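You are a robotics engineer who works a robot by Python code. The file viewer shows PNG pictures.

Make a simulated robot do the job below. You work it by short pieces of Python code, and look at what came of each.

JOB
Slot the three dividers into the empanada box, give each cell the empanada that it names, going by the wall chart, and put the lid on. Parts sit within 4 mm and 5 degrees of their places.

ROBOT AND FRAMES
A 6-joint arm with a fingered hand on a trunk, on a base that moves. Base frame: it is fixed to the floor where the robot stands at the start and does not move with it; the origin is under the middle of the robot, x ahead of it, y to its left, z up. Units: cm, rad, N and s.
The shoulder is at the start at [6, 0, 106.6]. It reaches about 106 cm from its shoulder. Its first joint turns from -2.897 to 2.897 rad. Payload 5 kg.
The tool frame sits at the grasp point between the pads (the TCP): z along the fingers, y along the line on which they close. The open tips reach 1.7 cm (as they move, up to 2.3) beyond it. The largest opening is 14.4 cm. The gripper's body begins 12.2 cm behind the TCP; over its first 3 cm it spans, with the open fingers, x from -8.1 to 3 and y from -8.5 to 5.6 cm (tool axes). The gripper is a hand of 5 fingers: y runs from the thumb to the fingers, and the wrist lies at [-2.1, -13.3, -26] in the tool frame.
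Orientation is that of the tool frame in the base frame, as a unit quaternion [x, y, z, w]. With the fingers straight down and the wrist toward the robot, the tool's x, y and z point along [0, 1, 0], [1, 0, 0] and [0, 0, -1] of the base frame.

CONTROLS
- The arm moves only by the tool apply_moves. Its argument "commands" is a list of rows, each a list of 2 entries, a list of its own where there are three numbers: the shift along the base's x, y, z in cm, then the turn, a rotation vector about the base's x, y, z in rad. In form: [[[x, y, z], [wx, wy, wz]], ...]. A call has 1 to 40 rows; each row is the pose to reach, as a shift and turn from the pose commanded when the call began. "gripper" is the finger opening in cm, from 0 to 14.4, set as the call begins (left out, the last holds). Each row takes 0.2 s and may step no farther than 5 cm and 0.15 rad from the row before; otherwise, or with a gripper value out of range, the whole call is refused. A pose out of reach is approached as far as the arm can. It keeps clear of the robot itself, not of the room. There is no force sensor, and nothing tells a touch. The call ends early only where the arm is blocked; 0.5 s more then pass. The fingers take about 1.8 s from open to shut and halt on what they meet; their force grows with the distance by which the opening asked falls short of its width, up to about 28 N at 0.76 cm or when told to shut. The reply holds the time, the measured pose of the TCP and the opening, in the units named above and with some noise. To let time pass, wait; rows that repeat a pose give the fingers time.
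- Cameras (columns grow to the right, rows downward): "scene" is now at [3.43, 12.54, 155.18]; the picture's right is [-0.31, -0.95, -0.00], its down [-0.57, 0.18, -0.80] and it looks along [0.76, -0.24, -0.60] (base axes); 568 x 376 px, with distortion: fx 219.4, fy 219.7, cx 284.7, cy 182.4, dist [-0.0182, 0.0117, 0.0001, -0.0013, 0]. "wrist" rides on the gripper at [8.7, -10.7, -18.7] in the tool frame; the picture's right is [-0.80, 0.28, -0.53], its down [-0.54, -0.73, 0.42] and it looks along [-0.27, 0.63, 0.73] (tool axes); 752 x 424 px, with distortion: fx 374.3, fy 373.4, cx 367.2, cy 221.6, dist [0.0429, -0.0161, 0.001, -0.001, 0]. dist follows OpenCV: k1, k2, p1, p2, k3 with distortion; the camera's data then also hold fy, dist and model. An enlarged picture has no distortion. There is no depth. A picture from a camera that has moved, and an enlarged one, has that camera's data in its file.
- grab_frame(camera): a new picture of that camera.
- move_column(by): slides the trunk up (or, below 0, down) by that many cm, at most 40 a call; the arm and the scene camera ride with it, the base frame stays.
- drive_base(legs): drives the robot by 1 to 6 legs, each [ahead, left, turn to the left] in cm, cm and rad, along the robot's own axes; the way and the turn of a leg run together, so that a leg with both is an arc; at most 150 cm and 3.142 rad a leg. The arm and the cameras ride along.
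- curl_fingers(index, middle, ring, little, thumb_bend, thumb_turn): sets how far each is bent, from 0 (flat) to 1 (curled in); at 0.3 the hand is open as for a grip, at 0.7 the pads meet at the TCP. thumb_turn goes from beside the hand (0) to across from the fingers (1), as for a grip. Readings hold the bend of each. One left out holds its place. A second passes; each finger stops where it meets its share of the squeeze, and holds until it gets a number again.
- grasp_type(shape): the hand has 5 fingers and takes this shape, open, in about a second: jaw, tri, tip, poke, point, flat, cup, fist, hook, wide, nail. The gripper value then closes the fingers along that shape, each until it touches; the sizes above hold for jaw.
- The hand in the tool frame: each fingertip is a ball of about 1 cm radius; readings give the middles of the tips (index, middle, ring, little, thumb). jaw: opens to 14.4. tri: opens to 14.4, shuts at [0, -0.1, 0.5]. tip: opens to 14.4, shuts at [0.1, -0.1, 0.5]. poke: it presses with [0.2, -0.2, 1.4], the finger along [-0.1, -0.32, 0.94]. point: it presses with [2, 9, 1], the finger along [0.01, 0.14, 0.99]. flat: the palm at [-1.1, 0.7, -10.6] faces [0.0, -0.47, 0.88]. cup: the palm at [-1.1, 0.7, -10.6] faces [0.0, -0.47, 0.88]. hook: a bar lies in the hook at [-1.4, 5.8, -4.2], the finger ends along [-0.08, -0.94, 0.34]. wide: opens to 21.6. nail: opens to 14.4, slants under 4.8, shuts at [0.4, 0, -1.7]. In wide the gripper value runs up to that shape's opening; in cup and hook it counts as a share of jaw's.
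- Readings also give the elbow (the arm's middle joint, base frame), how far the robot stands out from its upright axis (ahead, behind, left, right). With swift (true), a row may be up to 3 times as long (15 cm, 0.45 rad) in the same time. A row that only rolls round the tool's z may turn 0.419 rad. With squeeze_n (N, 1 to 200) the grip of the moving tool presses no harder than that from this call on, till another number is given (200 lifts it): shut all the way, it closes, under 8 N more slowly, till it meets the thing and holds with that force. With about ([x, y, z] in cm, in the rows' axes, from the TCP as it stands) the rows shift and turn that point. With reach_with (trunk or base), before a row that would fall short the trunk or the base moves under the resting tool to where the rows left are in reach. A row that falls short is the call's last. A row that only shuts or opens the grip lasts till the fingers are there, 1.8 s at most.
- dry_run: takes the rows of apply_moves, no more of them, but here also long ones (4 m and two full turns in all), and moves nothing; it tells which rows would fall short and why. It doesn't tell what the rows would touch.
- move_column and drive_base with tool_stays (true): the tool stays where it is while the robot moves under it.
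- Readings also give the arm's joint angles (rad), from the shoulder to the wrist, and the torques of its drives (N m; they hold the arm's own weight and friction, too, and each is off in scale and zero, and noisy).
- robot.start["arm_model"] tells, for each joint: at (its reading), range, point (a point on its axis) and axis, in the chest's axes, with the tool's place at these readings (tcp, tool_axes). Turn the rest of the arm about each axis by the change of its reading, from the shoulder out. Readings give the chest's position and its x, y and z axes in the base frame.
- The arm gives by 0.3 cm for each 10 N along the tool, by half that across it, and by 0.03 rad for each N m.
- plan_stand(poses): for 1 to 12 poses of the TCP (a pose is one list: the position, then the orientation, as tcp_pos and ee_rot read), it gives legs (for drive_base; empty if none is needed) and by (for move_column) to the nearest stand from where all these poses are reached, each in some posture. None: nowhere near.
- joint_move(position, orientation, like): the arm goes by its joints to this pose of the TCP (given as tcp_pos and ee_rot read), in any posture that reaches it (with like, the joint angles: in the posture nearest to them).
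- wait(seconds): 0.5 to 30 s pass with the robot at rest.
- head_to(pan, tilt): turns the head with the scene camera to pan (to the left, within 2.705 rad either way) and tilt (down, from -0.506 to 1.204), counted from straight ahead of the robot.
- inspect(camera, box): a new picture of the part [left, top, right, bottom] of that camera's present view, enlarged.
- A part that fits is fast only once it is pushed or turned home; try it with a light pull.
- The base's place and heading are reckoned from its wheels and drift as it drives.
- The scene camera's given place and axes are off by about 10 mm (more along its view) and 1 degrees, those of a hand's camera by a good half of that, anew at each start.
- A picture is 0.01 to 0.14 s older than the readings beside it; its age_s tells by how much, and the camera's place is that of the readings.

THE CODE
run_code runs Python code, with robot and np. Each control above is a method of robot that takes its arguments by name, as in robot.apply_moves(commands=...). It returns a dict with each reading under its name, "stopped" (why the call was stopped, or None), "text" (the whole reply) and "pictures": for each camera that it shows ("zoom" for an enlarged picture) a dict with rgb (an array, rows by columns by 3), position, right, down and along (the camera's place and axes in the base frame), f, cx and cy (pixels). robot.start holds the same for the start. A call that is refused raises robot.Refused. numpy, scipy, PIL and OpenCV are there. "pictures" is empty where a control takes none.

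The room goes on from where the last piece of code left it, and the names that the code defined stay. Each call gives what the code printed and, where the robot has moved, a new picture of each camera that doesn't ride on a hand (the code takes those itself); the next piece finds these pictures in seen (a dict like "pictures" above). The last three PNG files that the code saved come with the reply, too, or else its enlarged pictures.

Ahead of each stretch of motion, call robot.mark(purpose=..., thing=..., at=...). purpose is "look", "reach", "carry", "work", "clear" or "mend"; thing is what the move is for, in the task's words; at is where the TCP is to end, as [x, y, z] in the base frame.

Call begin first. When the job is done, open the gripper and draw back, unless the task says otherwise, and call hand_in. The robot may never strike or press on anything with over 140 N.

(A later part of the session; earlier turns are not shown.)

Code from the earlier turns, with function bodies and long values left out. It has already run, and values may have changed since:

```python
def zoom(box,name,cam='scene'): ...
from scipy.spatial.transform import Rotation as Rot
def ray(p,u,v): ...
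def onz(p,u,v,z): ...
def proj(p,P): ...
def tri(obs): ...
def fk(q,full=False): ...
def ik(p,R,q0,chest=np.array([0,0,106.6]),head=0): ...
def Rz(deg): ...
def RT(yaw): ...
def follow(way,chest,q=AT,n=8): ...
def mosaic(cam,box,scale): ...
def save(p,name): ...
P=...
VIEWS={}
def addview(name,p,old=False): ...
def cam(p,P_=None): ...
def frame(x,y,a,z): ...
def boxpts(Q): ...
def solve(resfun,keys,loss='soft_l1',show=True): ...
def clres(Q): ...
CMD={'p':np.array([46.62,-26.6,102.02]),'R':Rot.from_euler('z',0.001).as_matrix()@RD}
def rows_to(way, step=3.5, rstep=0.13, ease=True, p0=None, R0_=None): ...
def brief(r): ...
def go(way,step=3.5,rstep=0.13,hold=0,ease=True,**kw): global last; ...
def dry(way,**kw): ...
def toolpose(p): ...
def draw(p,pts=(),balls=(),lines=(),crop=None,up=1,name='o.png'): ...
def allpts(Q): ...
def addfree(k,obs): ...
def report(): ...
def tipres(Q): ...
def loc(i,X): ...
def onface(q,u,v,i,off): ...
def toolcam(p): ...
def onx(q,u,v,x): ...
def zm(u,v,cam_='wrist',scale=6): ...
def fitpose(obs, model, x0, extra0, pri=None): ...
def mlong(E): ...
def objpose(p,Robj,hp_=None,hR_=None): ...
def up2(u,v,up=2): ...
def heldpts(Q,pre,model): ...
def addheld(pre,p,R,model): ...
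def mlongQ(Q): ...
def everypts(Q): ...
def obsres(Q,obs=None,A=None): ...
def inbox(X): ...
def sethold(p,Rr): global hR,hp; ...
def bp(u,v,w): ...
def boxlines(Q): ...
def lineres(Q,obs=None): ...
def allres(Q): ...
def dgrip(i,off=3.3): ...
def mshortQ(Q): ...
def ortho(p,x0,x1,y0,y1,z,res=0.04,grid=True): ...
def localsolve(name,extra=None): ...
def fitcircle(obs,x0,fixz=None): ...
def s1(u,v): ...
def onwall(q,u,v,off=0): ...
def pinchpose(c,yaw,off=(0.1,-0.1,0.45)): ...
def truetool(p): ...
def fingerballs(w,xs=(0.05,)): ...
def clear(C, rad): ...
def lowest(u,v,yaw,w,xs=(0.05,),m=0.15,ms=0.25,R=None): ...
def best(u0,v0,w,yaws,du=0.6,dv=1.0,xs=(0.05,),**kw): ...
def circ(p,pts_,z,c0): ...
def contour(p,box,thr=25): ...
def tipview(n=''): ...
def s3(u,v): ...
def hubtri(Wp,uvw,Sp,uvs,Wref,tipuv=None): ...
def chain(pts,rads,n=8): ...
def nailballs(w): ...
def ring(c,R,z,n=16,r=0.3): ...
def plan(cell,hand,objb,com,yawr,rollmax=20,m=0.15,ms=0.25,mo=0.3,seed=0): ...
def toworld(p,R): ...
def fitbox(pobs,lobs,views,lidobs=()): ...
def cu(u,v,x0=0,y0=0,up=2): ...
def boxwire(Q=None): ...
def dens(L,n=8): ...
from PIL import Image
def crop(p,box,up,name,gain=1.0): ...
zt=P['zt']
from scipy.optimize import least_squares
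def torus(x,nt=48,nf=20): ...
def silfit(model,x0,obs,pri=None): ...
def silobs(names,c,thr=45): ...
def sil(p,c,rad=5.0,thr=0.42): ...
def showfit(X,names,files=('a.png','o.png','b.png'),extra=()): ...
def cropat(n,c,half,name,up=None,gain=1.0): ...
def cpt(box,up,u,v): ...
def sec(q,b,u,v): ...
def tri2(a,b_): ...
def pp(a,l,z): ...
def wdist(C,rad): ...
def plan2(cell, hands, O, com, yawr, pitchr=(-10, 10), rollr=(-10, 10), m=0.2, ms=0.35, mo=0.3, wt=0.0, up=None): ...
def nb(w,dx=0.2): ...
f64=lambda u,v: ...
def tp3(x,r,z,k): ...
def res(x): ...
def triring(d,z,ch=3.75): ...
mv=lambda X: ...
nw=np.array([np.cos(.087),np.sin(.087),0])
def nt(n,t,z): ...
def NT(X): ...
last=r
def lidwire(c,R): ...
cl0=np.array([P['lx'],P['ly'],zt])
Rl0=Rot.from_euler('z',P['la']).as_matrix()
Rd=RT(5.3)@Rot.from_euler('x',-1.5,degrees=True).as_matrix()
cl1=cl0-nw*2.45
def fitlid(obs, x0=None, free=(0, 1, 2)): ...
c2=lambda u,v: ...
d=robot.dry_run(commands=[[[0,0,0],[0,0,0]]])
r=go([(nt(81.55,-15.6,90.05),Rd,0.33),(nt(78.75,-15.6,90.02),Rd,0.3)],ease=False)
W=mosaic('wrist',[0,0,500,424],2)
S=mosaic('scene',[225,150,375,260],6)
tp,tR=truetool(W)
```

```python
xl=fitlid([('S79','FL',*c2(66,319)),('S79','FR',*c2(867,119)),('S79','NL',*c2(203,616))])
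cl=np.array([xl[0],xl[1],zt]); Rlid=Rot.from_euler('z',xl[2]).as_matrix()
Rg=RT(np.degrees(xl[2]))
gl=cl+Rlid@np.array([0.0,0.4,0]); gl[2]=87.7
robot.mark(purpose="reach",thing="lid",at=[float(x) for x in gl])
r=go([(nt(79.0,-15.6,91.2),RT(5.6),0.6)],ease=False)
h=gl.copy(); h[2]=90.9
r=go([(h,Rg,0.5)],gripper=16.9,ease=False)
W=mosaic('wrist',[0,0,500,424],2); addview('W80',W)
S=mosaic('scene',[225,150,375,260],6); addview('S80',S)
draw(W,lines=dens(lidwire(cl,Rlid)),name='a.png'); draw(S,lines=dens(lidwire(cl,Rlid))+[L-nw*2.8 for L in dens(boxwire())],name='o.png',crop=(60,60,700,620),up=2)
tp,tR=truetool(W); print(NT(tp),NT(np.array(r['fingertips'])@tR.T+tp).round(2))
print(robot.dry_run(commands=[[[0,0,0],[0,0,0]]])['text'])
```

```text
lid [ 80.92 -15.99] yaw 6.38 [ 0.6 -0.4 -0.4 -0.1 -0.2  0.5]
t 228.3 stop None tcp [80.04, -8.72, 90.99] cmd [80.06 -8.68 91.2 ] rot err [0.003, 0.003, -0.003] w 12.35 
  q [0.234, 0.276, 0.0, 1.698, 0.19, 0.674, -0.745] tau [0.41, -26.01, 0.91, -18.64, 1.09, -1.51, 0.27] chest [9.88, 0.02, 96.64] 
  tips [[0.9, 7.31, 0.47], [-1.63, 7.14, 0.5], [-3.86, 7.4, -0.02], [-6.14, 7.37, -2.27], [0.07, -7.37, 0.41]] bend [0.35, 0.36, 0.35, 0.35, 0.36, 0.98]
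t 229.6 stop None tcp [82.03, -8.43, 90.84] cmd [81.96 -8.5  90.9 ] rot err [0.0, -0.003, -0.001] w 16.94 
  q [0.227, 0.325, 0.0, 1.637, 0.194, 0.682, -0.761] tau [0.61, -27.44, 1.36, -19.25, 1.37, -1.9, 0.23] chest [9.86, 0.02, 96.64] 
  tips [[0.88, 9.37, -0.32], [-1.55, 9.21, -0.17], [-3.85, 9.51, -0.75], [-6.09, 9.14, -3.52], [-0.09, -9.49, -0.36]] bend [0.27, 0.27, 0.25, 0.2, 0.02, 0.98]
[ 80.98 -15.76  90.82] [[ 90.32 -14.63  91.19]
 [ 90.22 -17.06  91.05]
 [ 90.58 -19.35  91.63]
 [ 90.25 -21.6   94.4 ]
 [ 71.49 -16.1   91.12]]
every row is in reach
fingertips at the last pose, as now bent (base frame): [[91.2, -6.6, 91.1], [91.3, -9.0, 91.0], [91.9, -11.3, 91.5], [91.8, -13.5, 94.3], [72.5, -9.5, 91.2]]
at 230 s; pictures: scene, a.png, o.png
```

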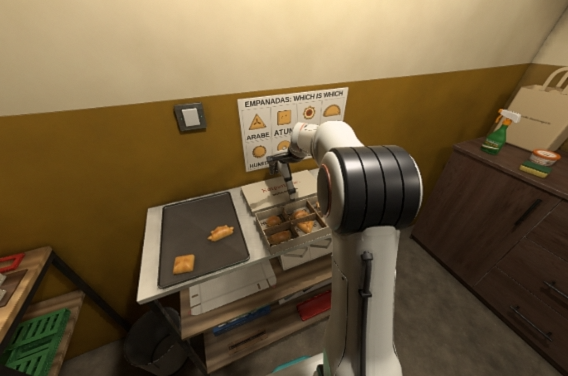

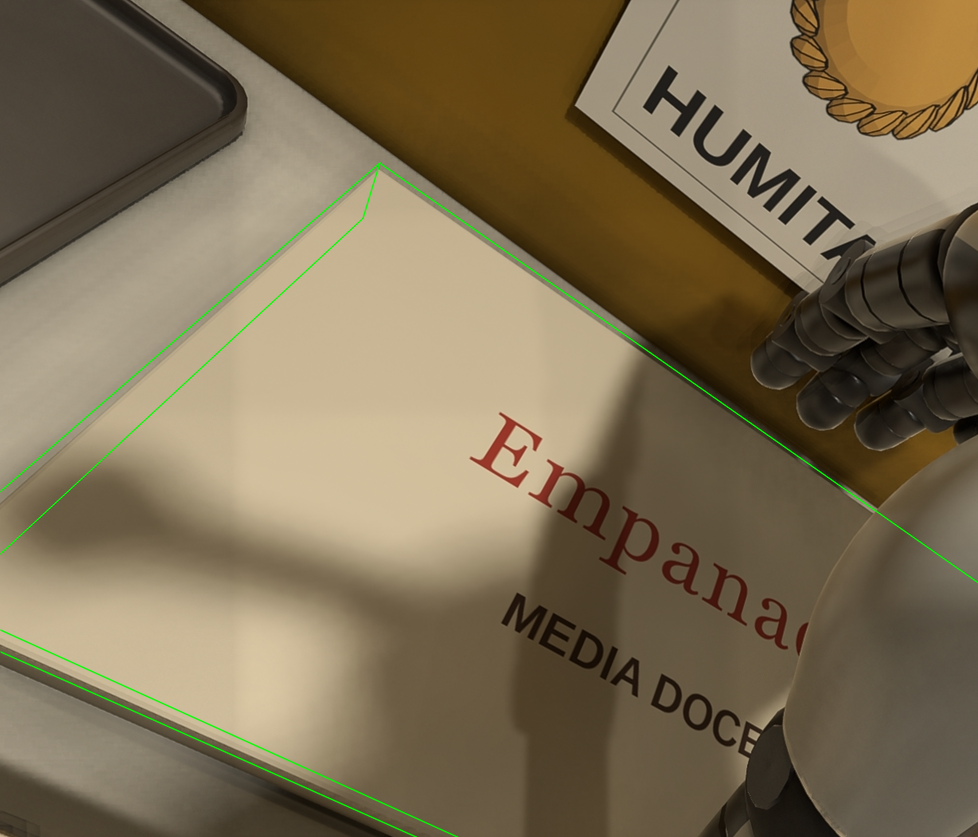

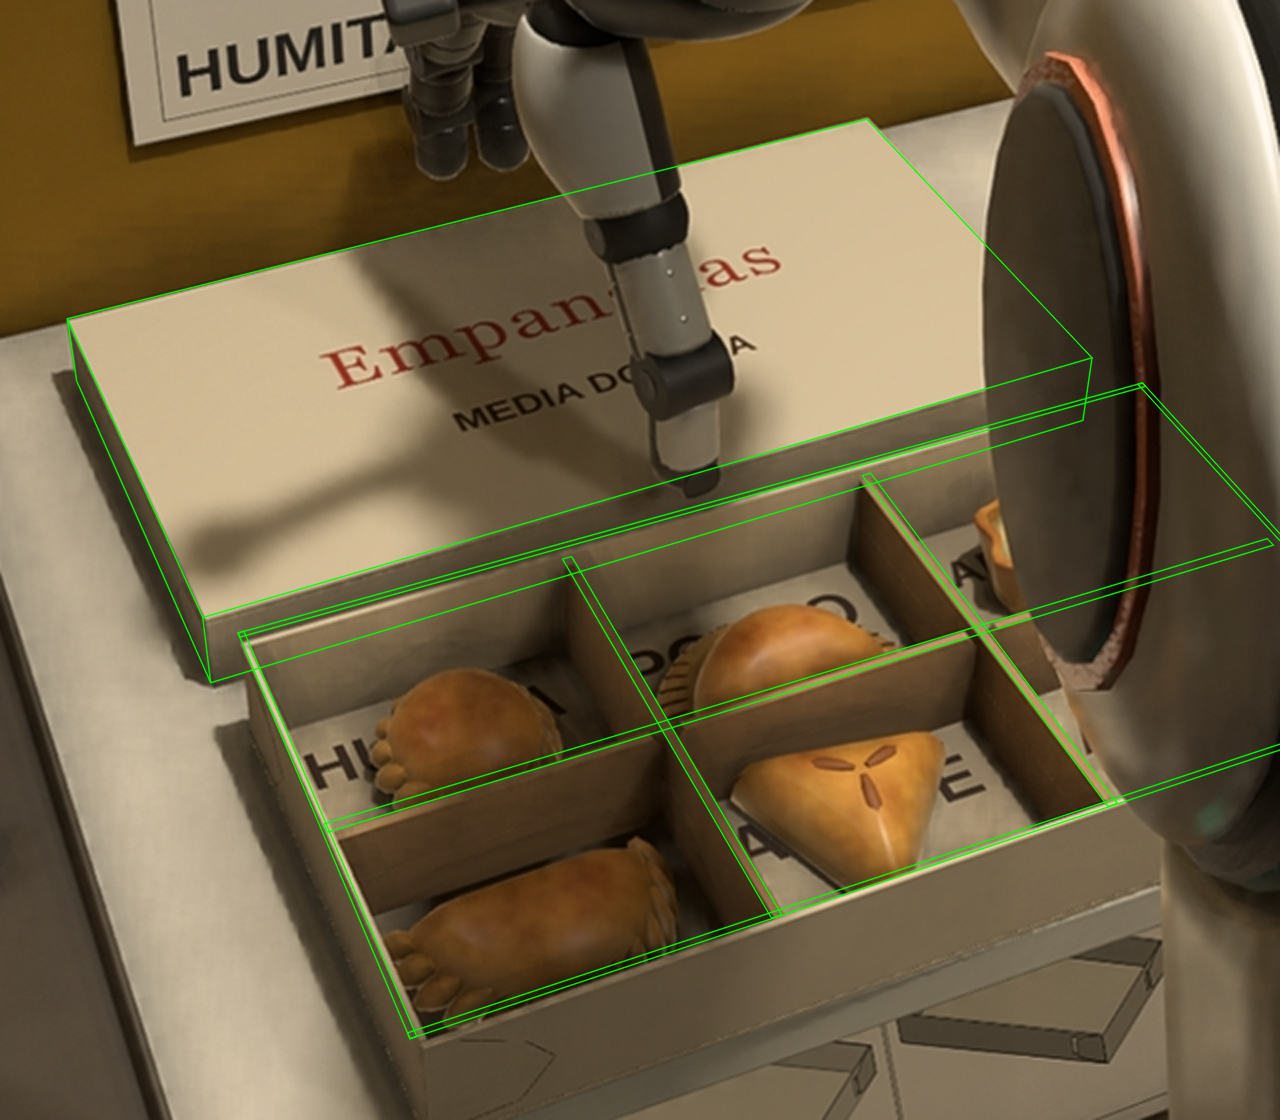

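```python
gl=cl+Rlid@np.array([-0.1,0.45,0]); gl[2]=87.9
r=go([(gl+[0,0,1.6],Rg,0.7),(gl,Rg,0.5)],ease=False)
W=mosaic('wrist',[0,0,500,424],2); addview('W81',W)
S=mosaic('scene',[225,150,375,260],6); addview('S81',S)
draw(W,lines=dens(lidwire(cl,Rlid)),name='a.png'); draw(S,lines=dens(lidwire(cl,Rlid))+[L-nw*3.1 for L in dens(boxwire())],name='o.png',crop=(60,60,700,620),up=2)
tp,tR=truetool(W); print(NT(tp),NT(np.array(r['fingertips'])@tR.T+tp).round(2))
```

```text
t 231.4 stop None tcp [82.02, -8.37, 87.97] cmd [81.86 -8.47 87.9 ] rot err [0.001, -0.001, -0.001] w 17.03 
  q [0.225, 0.353, 0.0, 1.676, 0.25, 0.613, -0.785] tau [0.36, -28.31, 1.62, -18.18, 1.1, -1.45, 0.27] chest [9.9, 0.02, 96.64] 
  tips [[0.88, 9.37, -0.32], [-1.58, 9.52, -0.21], [-3.85, 9.51, -0.75], [-6.09, 9.14, -3.52], [-0.09, -9.49, -0.36]] bend [0.27, 0.25, 0.25, 0.2, 0.03, 1.0]
[ 81.03 -15.52  87.84] [[ 90.37 -14.38  88.2 ]
 [ 90.59 -16.84  88.09]
 [ 90.63 -19.11  88.63]
 [ 90.31 -21.36  91.4 ]
 [ 71.54 -15.86  88.15]]
at 231 s; pictures: scene, a.png, o.png
```

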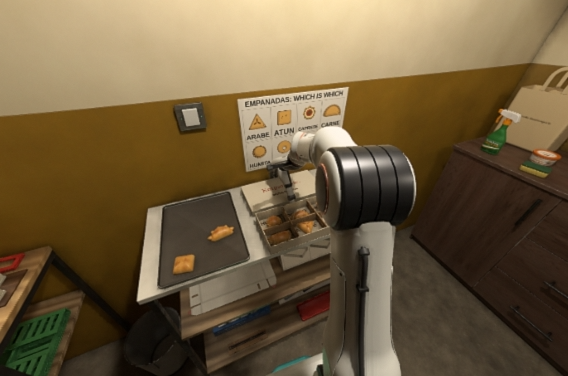

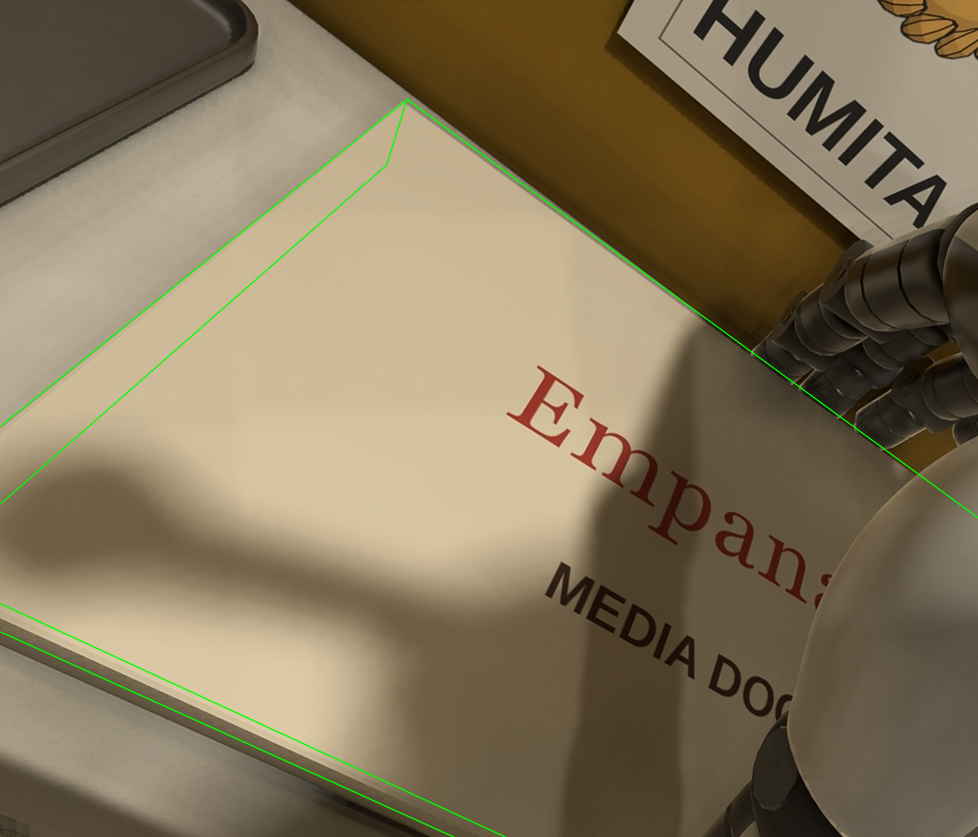

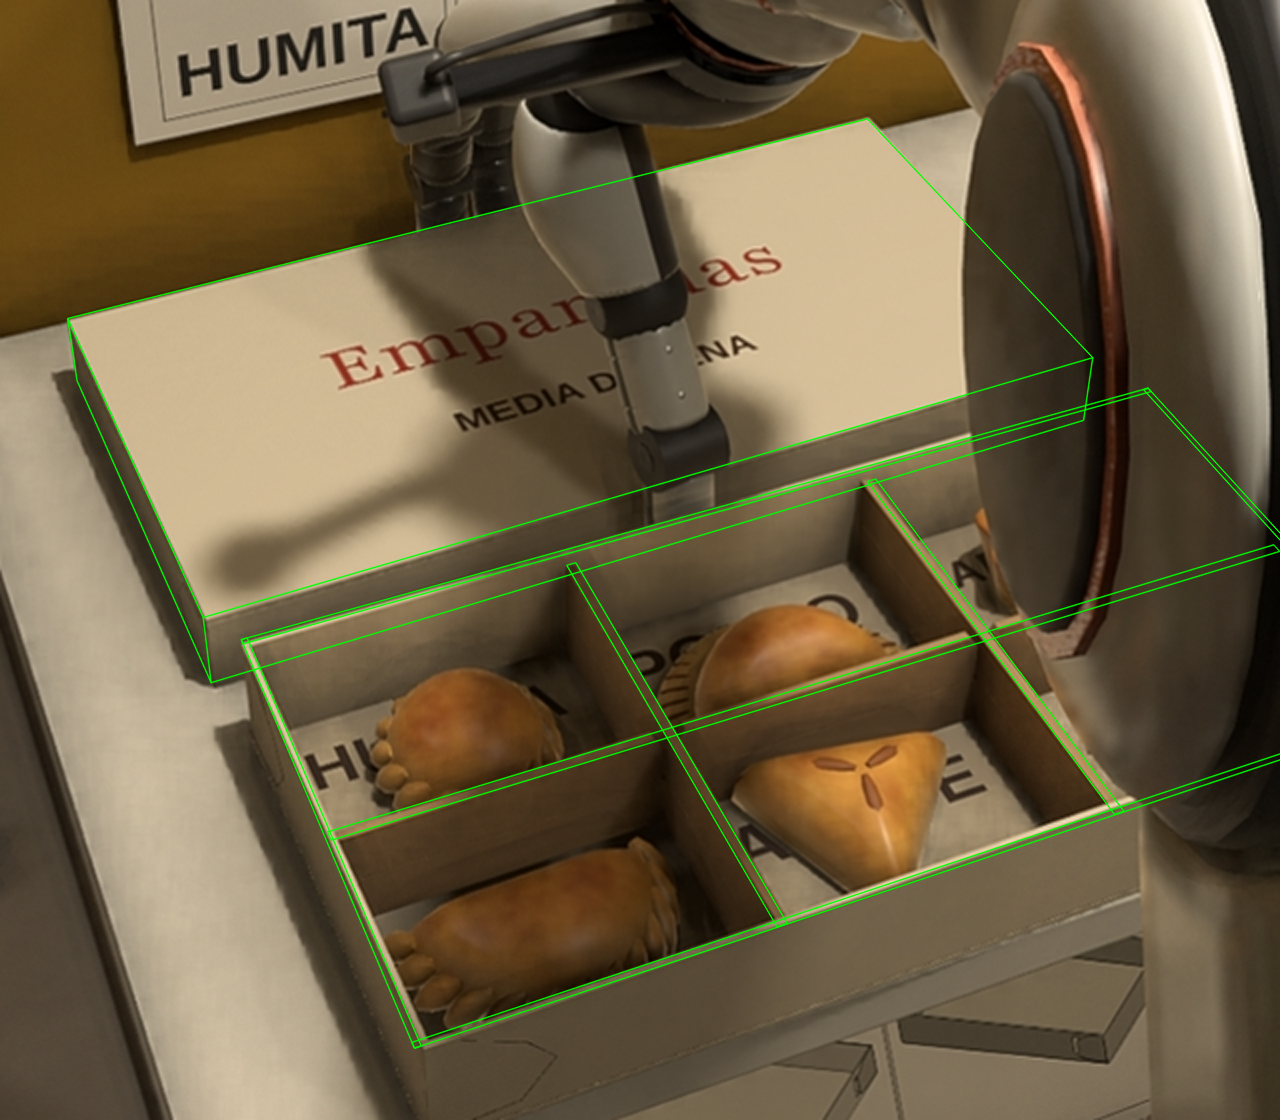

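```python
r=go([(gl,Rg,0.3)],gripper=15.0,squeeze_n=12,hold=4)
W=mosaic('wrist',[0,0,500,424],2); addview('W82',W)
S=mosaic('scene',[225,150,375,260],6); addview('S82',S)
draw(W,lines=dens(lidwire(cl,Rlid)),name='a.png'); draw(S,lines=dens(lidwire(cl,Rlid))+[L-nw*3.1 for L in dens(boxwire())],name='o.png',crop=(60,60,700,620),up=2)
tp,tR=truetool(W); print(NT(tp),NT(np.array(r['fingertips'])@tR.T+tp).round(2))
```

```text
t 232.8 stop None tcp [82.06, -8.35, 88.18] cmd [81.86 -8.47 87.9 ] rot err [0.004, -0.02, 0.002] w 15.5 
  q [0.229, 0.344, 0.0, 1.684, 0.279, 0.6, -0.806] tau [0.28, -24.14, 1.08, -14.82, 0.79, -1.18, 0.12] chest [9.75, 0.05, 96.63] 
  tips [[0.76, 9.07, 0.07], [-1.42, 8.7, 0.2], [-3.91, 8.58, -0.12], [-6.09, 7.94, -2.58], [0.08, -9.21, -0.2]] bend [0.25, 0.28, 0.28, 0.3, 0.38, 0.97]
[ 81.03 -15.57  88.19] [[ 90.07 -14.54  88.3 ]
 [ 89.77 -16.73  88.15]
 [ 89.71 -19.23  88.46]
 [ 89.09 -21.44  90.9 ]
 [ 71.82 -15.76  88.21]]
at 233 s; pictures: scene, a.png, o.png
```

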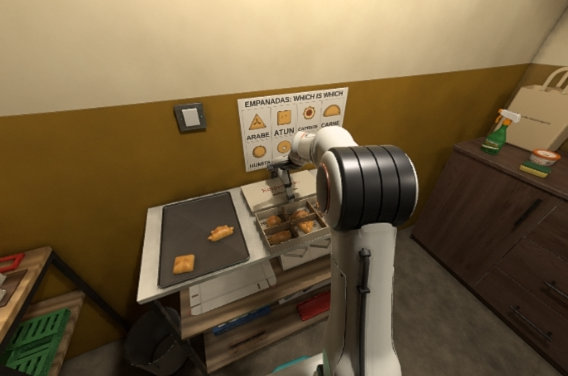

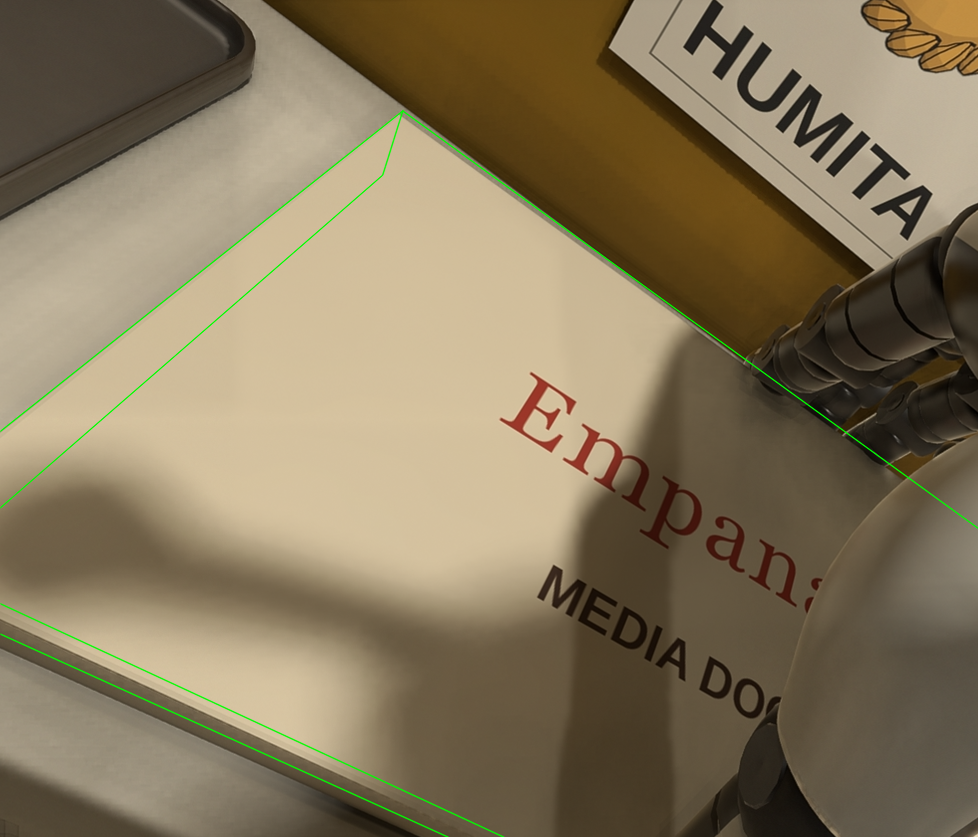

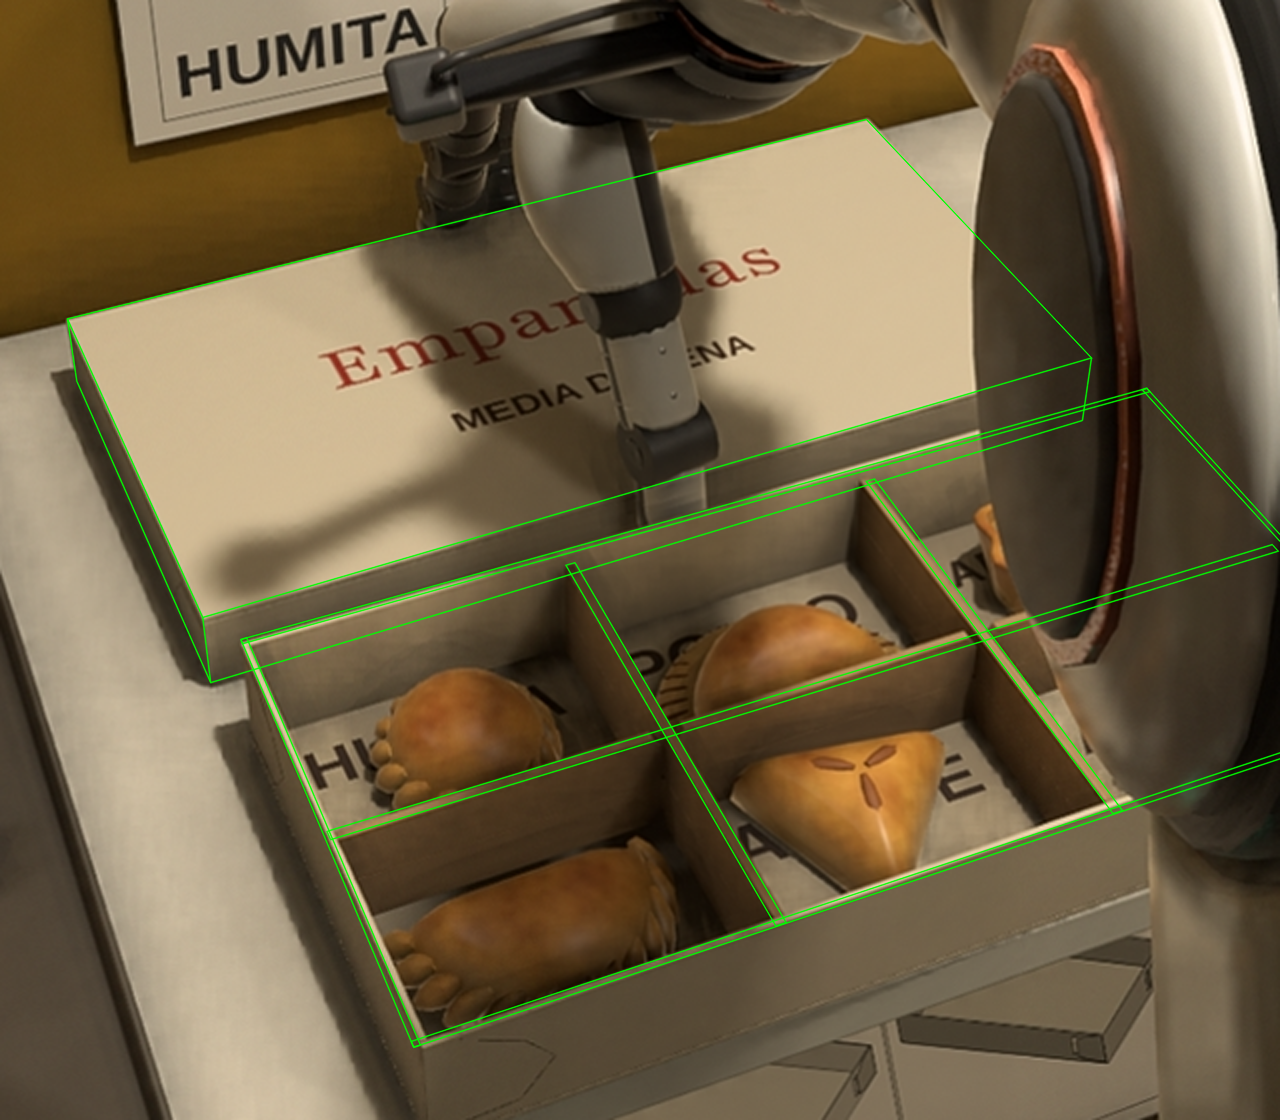

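```python
robot.mark(purpose="carry",thing="lid",at=[float(x) for x in nt(62.0,-16.0,89.5)])
r=go([(gl+[0,0,0.9],Rg,0.3),(gl+[0,0,2.6],Rg,0.7)],ease=False)
W=mosaic('wrist',[0,0,752,424],2); addview('W83',W)
S=mosaic('scene',[225,150,375,270],6); addview('S83',S)
draw(W,lines=dens(lidwire(cl+[0,0,2.4],Rlid)),name='a.png'); draw(S,lines=dens(lidwire(cl+[0,0,2.4],Rlid))+[L-nw*3.1 for L in dens(boxwire())],name='o.png',crop=(60,60,700,660),up=2)
tp,tR=truetool(W); print(NT(tp),NT(np.array(r['fingertips'])@tR.T+tp).round(2))
```

```text
t 234.5 stop None tcp [82.0, -8.58, 90.42] cmd [81.86 -8.47 90.5 ] rot err [0.001, -0.011, 0.003] w 14.76 
  q [0.227, 0.325, 0.0, 1.648, 0.213, 0.665, -0.771] tau [-0.3, -25.19, 1.57, -17.09, 1.01, -1.34, 0.27] chest [9.79, 0.05, 96.63] 
  tips [[0.82, 7.83, 0.58], [-1.52, 8.36, 0.35], [-3.94, 7.87, 0.08], [-6.06, 7.67, -2.47], [0.06, -7.89, 0.35]] bend [0.32, 0.3, 0.32, 0.33, 0.37, 0.97]
[ 80.97 -15.77  90.58] [[ 88.78 -14.75  90.1 ]
 [ 89.37 -17.08  90.34]
 [ 88.94 -19.51  90.6 ]
 [ 88.76 -21.64  93.15]
 [ 73.08 -15.92  90.12]]
at 234 s; pictures: scene, a.png, o.png
```

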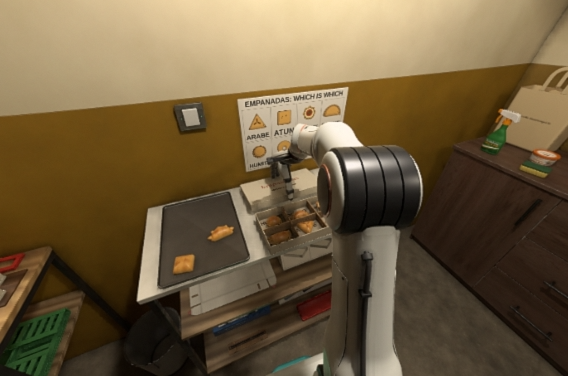

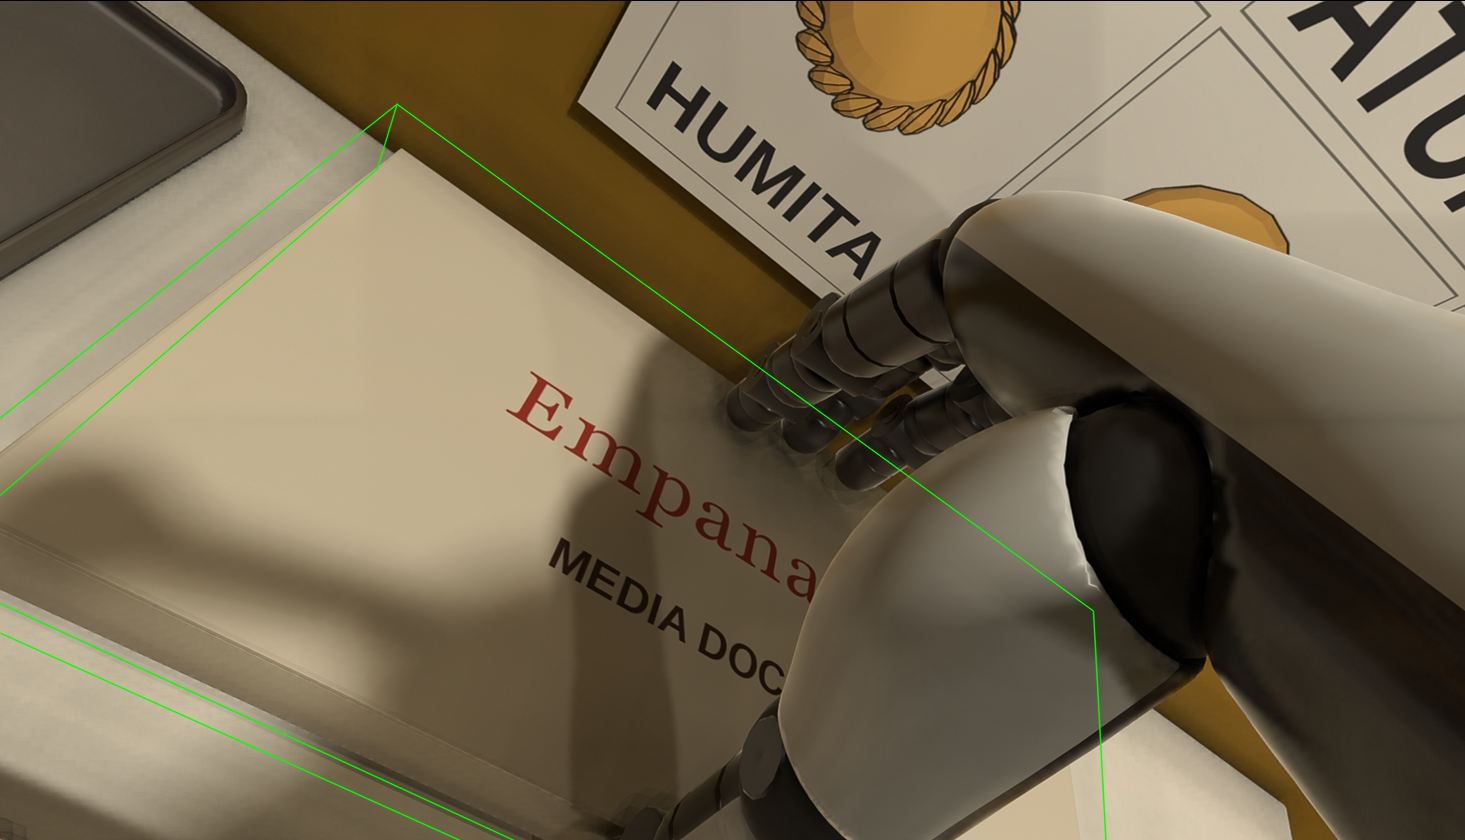

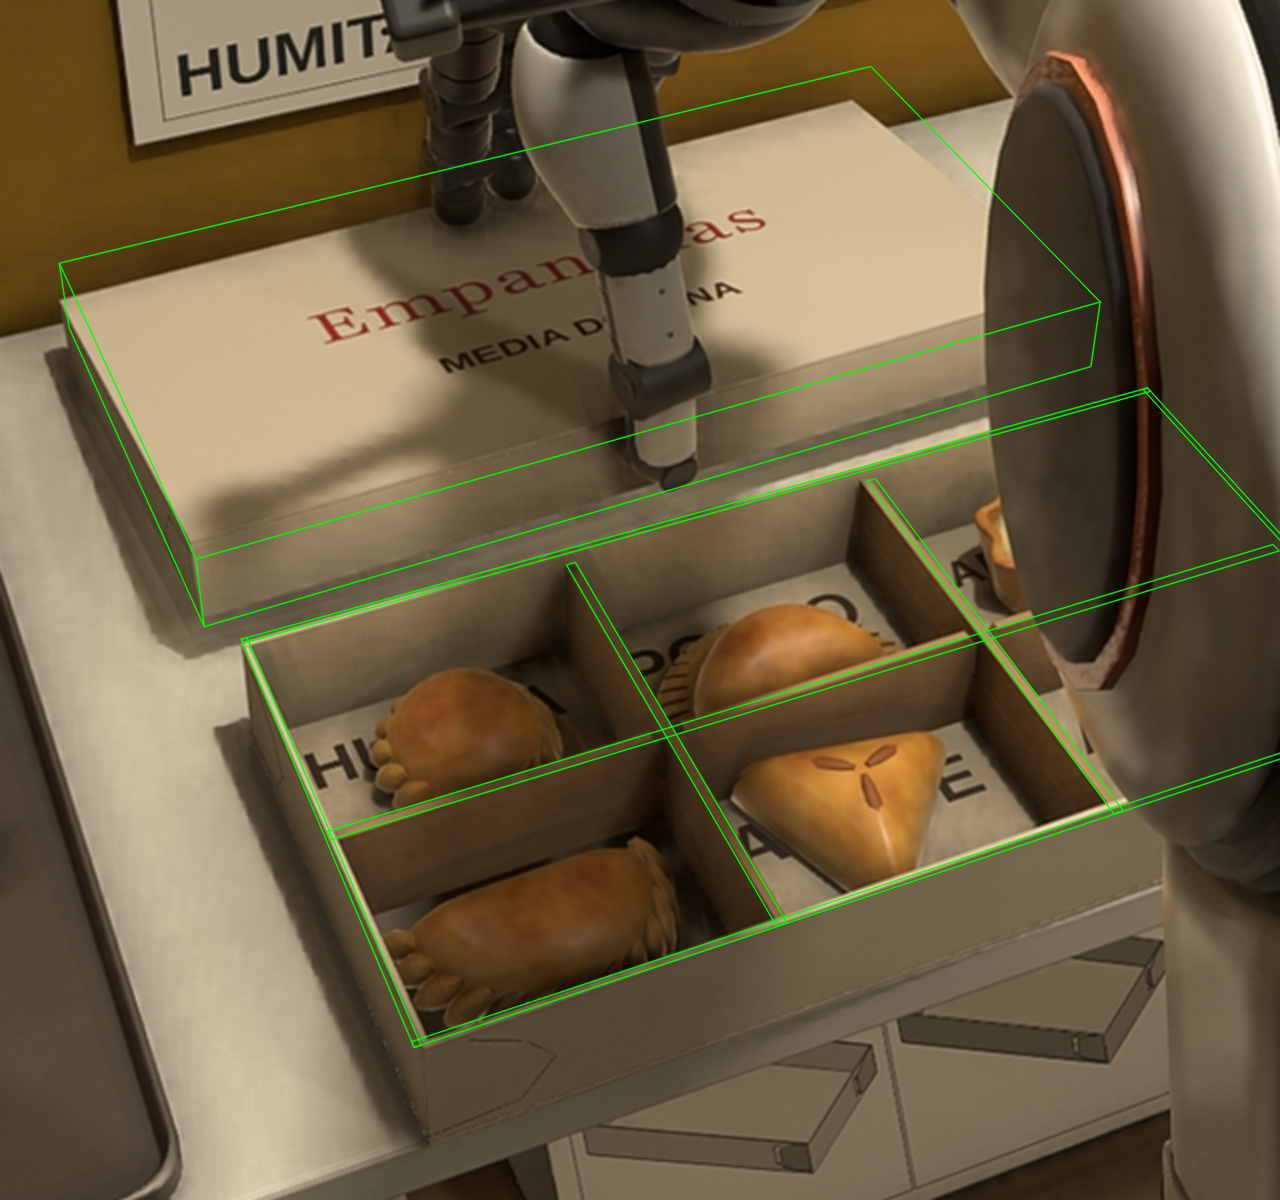

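```python
def side(names,box,up,name,gain=1.6):
    ims=[np.array(Image.fromarray(np.clip(VIEWS[n]['rgb'].astype(float)*gain,0,255).astype(np.uint8)).crop(box).resize(((box[2]-box[0])*up,(box[3]-box[1])*up),Image.BICUBIC)) for n in names]
    Image.fromarray(np.hstack(ims)).save(name)
side(['W81','W82','W83'],(710,210,970,500),2,'a.png',2.0)
side(['S81','S82','S83'],(250,80,450,350),3,'o.png',1.5)
crop(VIEWS['S83'],(70,180,230,400),5,'b.png',1.2)
```

```text
at 234 s; pictures: a.png, o.png, b.png
```

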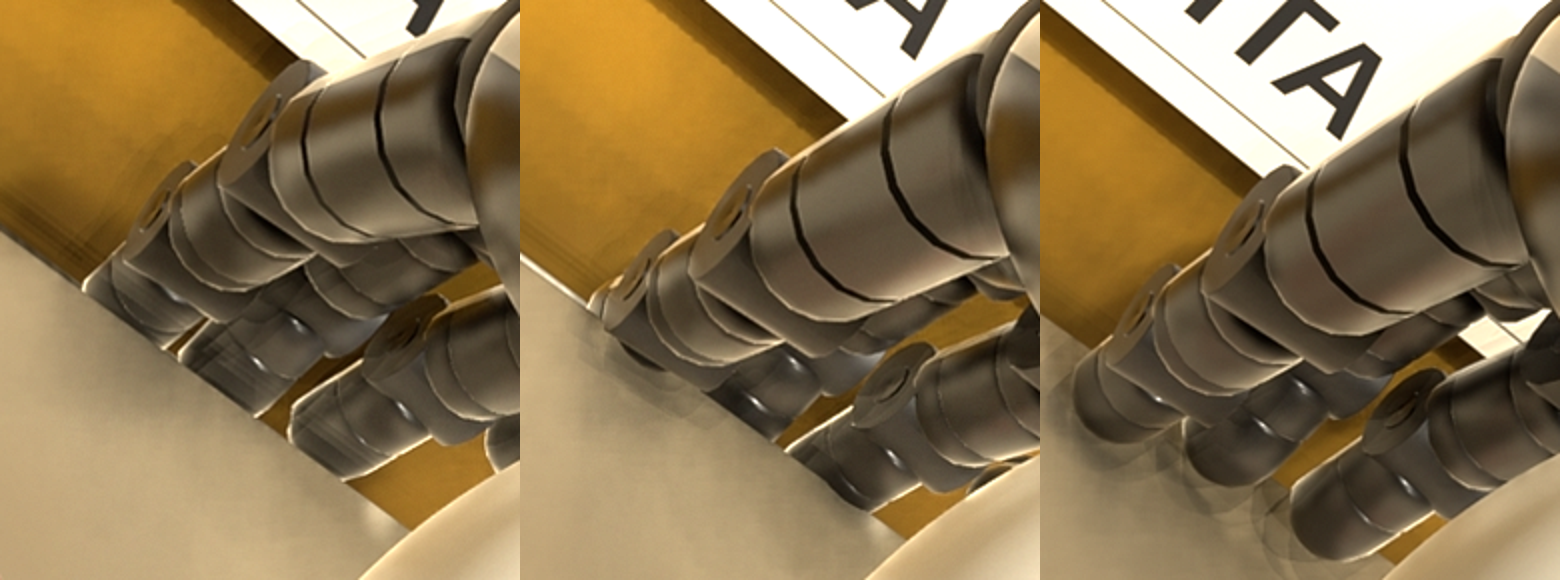

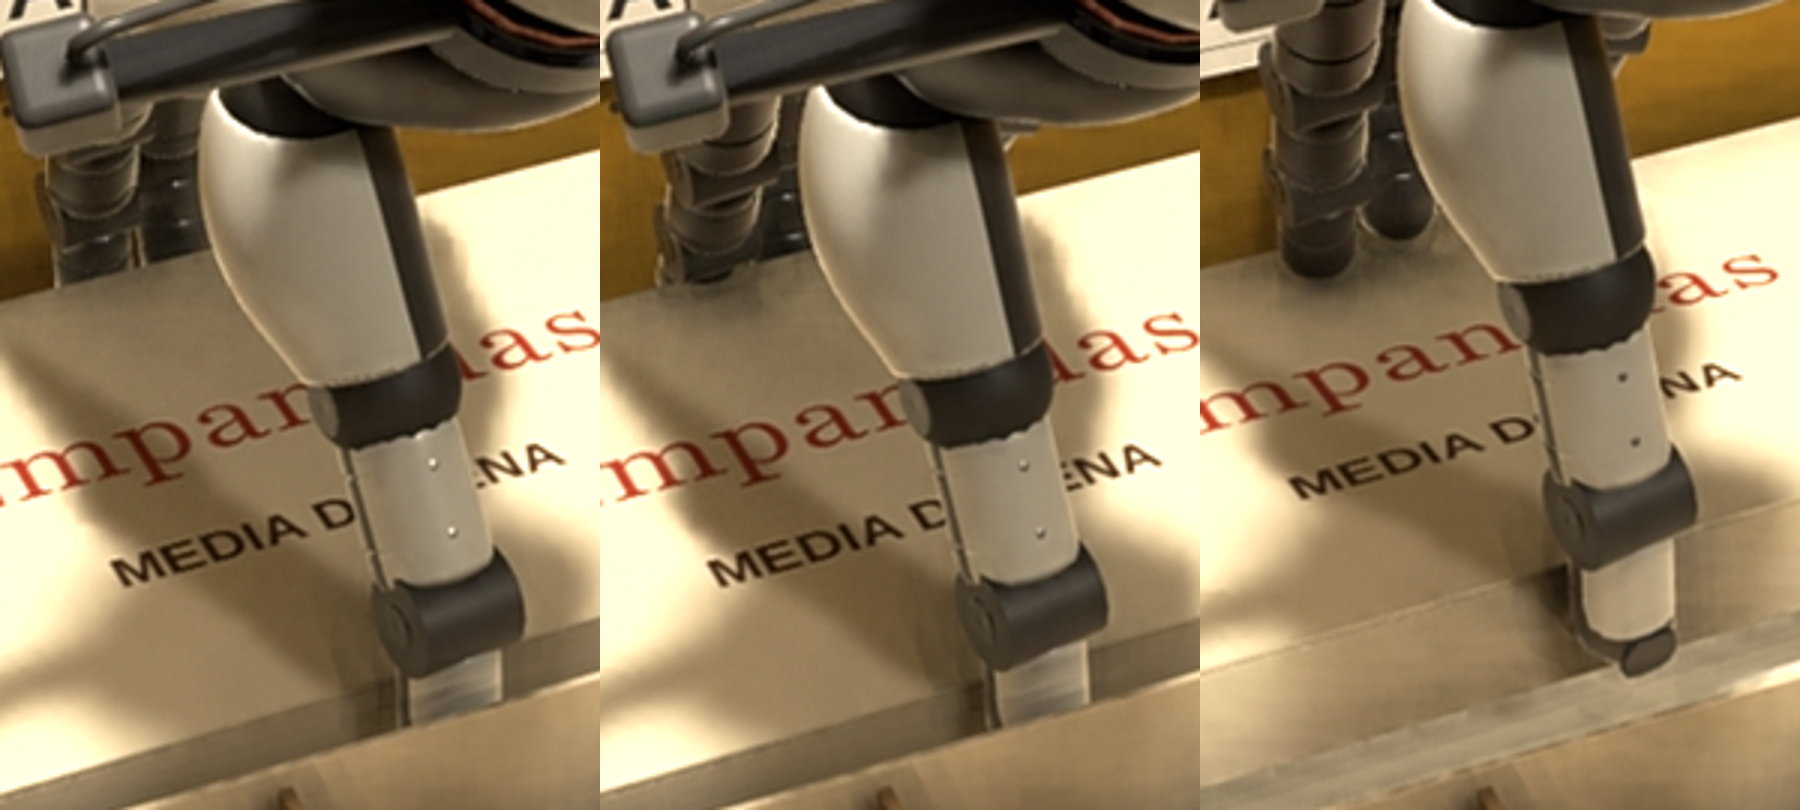

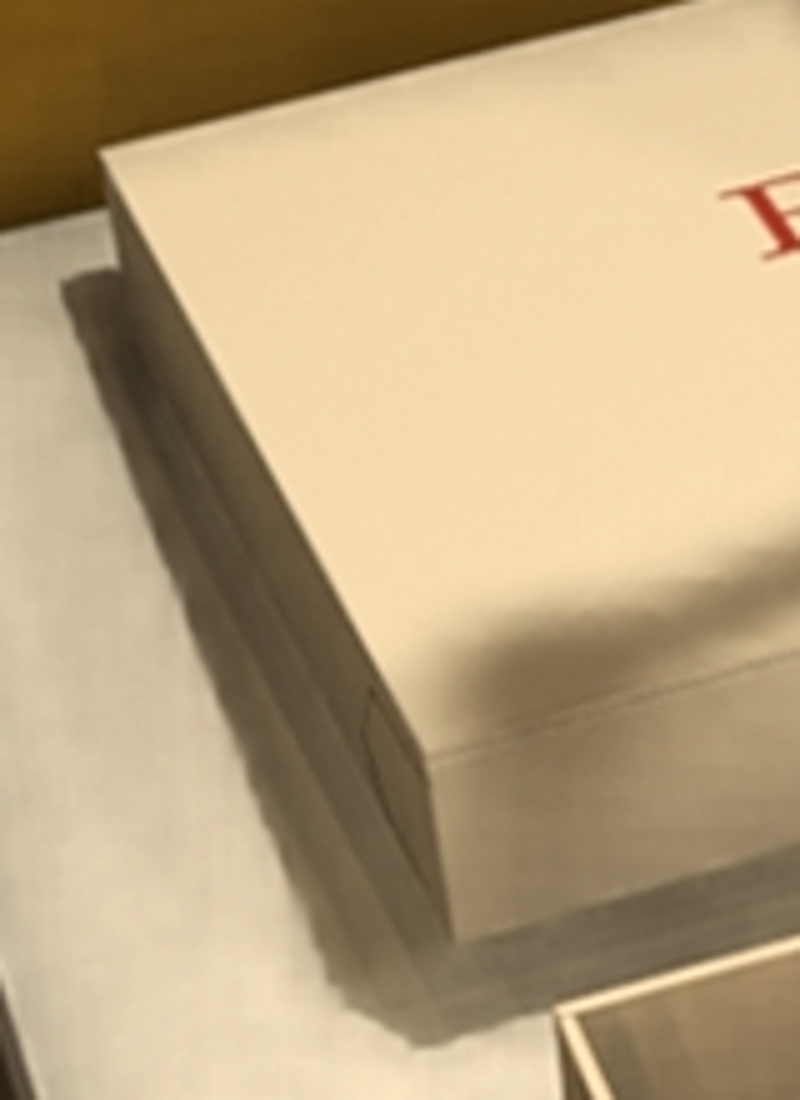

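```python
L_,W_,H_=P['lL'],P['lW'],P['lH']
KL={'FL':[W_,L_,H_],'FR':[W_,-L_,H_],'NL':[-W_,L_,H_],'NR':[-W_,-L_,H_],'NLb':[-W_,L_,0],'NRb':[-W_,-L_,0],'FLb':[W_,L_,0],'FRb':[W_,-L_,0]}
KL={k:np.array(v) for k,v in KL.items()}
def fitlid6(obs,x0,edges=()):
    def res(x):
        R=Rot.from_euler('ZYX',x[3:],degrees=True).as_matrix()
        o=[proj(cam(VIEWS[n]),[R@KL[k]+x[:3]])[0]-[u,v] for n,k,u,v in obs]
        for n,k1,k2,u,v in edges:
            E=proj(cam(VIEWS[n]),[R@KL[k1]+x[:3],R@(KL[k1]*0.5+KL[k2]*0.5)+x[:3]]); d=E[1]-E[0]; d/=np.linalg.norm(d); w=np.array([u,v])-E[0]
            o.append([d[0]*w[1]-d[1]*w[0]])
        return np.concatenate(o)
    s=least_squares(res,x0); print('lid',NT(s.x[:3]).round(2),'yaw,pitch,roll',s.x[3:].round(2),s.fun.round(1))
    return s.x[:3],Rot.from_euler('ZYX',s.x[3:],degrees=True).as_matrix()
c5=lambda u,v:cpt([70,180],5,u,v)
c_,R_=fitlid6([('S83','FL',*c5(100,150)),('S83','NL',*c5(425,760)),('S83','NLb',*c5(455,943)),('S83','FR',*c2(852,99)),('W83','FL',402,149)],np.r_[cl+[1,0,1],6.4,6,0])
print({k:NT(R_@v+c_).round(2) for k,v in KL.items()})
tp,tR=truetool(VIEWS['W83']); T=np.array(last['fingertips'])@tR.T+tp
print('tips in lid frame',((T-c_)@R_).round(2))
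```

```text
lid [ 81.98 -16.13  87.41] yaw,pitch,roll [ 6.6   7.01 -0.43] [ 1.   1.1 -0.1  0.  -0.  -0.  -0.1 -0.   0.1 -0.6]
{'FL': array([89.91, -0.05, 89.08]), 'FR': array([ 90.83, -31.69,  89.31]), 'NL': array([73.82, -0.51, 91.06]), 'NR': array([ 74.74, -32.15,  91.29]), 'NLb': array([73.48, -0.54, 88.28]), 'NRb': array([ 74.4 , -32.18,  88.51]), 'FLb': array([89.56, -0.08, 86.3 ]), 'FRb': array([ 90.49, -31.72,  86.53])}
tips in lid frame [[ 6.45  1.16  3.52]
 [ 6.94 -1.18  3.8 ]
 [ 6.42 -3.6   3.98]
 [ 5.87 -5.74  6.46]
 [-9.15  0.45  1.61]]
at 234 s; pictures: none, as the robot has not moved
```

```python
piv=(R_@KL['FLb']+R_@KL['FRb'])/2+c_; piv[2]=zt
ax=Rlid@np.array([0,1.,0])
def rotp(p,R,deg):
    Q=Rot.from_rotvec(ax*np.radians(deg)).as_matrix(); return piv+Q@(p-piv),Q@R
p0,R0=CMD['p'].copy(),CMD['R'].copy()
pa,Ra_=rotp(p0,R0,-3.5); pb_,Rb_=rotp(p0,R0,-7.0)
print(NT(pb_),Rb_@[0,1,0])
# press a little at the fingers only: pitch about the thumb
thumb=pb_+Rb_@np.array([0,-7.9,0.35]); Q=Rot.from_rotvec(ax*np.radians(1.0)).as_matrix()
pc_,Rc_=thumb+Q@(pb_-thumb),Q@Rb_
robot.mark(purpose="mend",thing="lid",at=[float(x) for x in pc_-nw*1.2])
r=go([(pa,Ra_,0.4),(pb_,Rb_,0.4),(pc_,Rc_,0.15),(pc_-nw*1.2,Rc_,0.3)],rstep=0.035,ease=False)
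W=mosaic('wrist',[0,0,500,424],2); addview('W84',W)
S=mosaic('scene',[225,150,375,260],6); addview('S84',S)
draw(W,lines=dens(lidwire(cl,Rlid)),name='a.png'); draw(S,lines=dens(lidwire(cl,Rlid))+[L-nw*3.1 for L in dens(boxwire())],name='o.png',crop=(60,60,700,620),up=2)
tp,tR=truetool(W); print(NT(tp),NT(np.array(r['fingertips'])@tR.T+tp).round(2))
```

```text
[ 80.39 -15.56  89.35] [0.99 0.11 0.12]
t 236.8 stop None tcp [80.59, -8.66, 89.38] cmd [80.26 -8.61 89.21] rot err [0.002, -0.016, 0.001] w 15.02 
  q [0.255, 0.248, 0.0, 1.824, 0.538, 0.482, -1.009] tau [0.85, -21.83, 1.42, -13.81, 0.63, -0.58, 0.16] chest [9.79, 0.06, 96.63] 
  tips [[0.79, 8.5, 0.31], [-1.56, 8.68, 0.32], [-3.95, 8.56, -0.12], [-6.09, 8.26, -2.93], [0.02, -8.49, 0.12]] bend [0.3, 0.28, 0.29, 0.29, 0.36, 0.97]
[ 79.49 -15.8   89.48] [[ 87.94 -14.79  90.21]
 [ 88.19 -17.13  90.22]
 [ 88.07 -19.53  90.64]
 [ 87.49 -21.68  93.39]
 [ 71.08 -16.    88.34]]
at 237 s; pictures: scene, a.png, o.png
```

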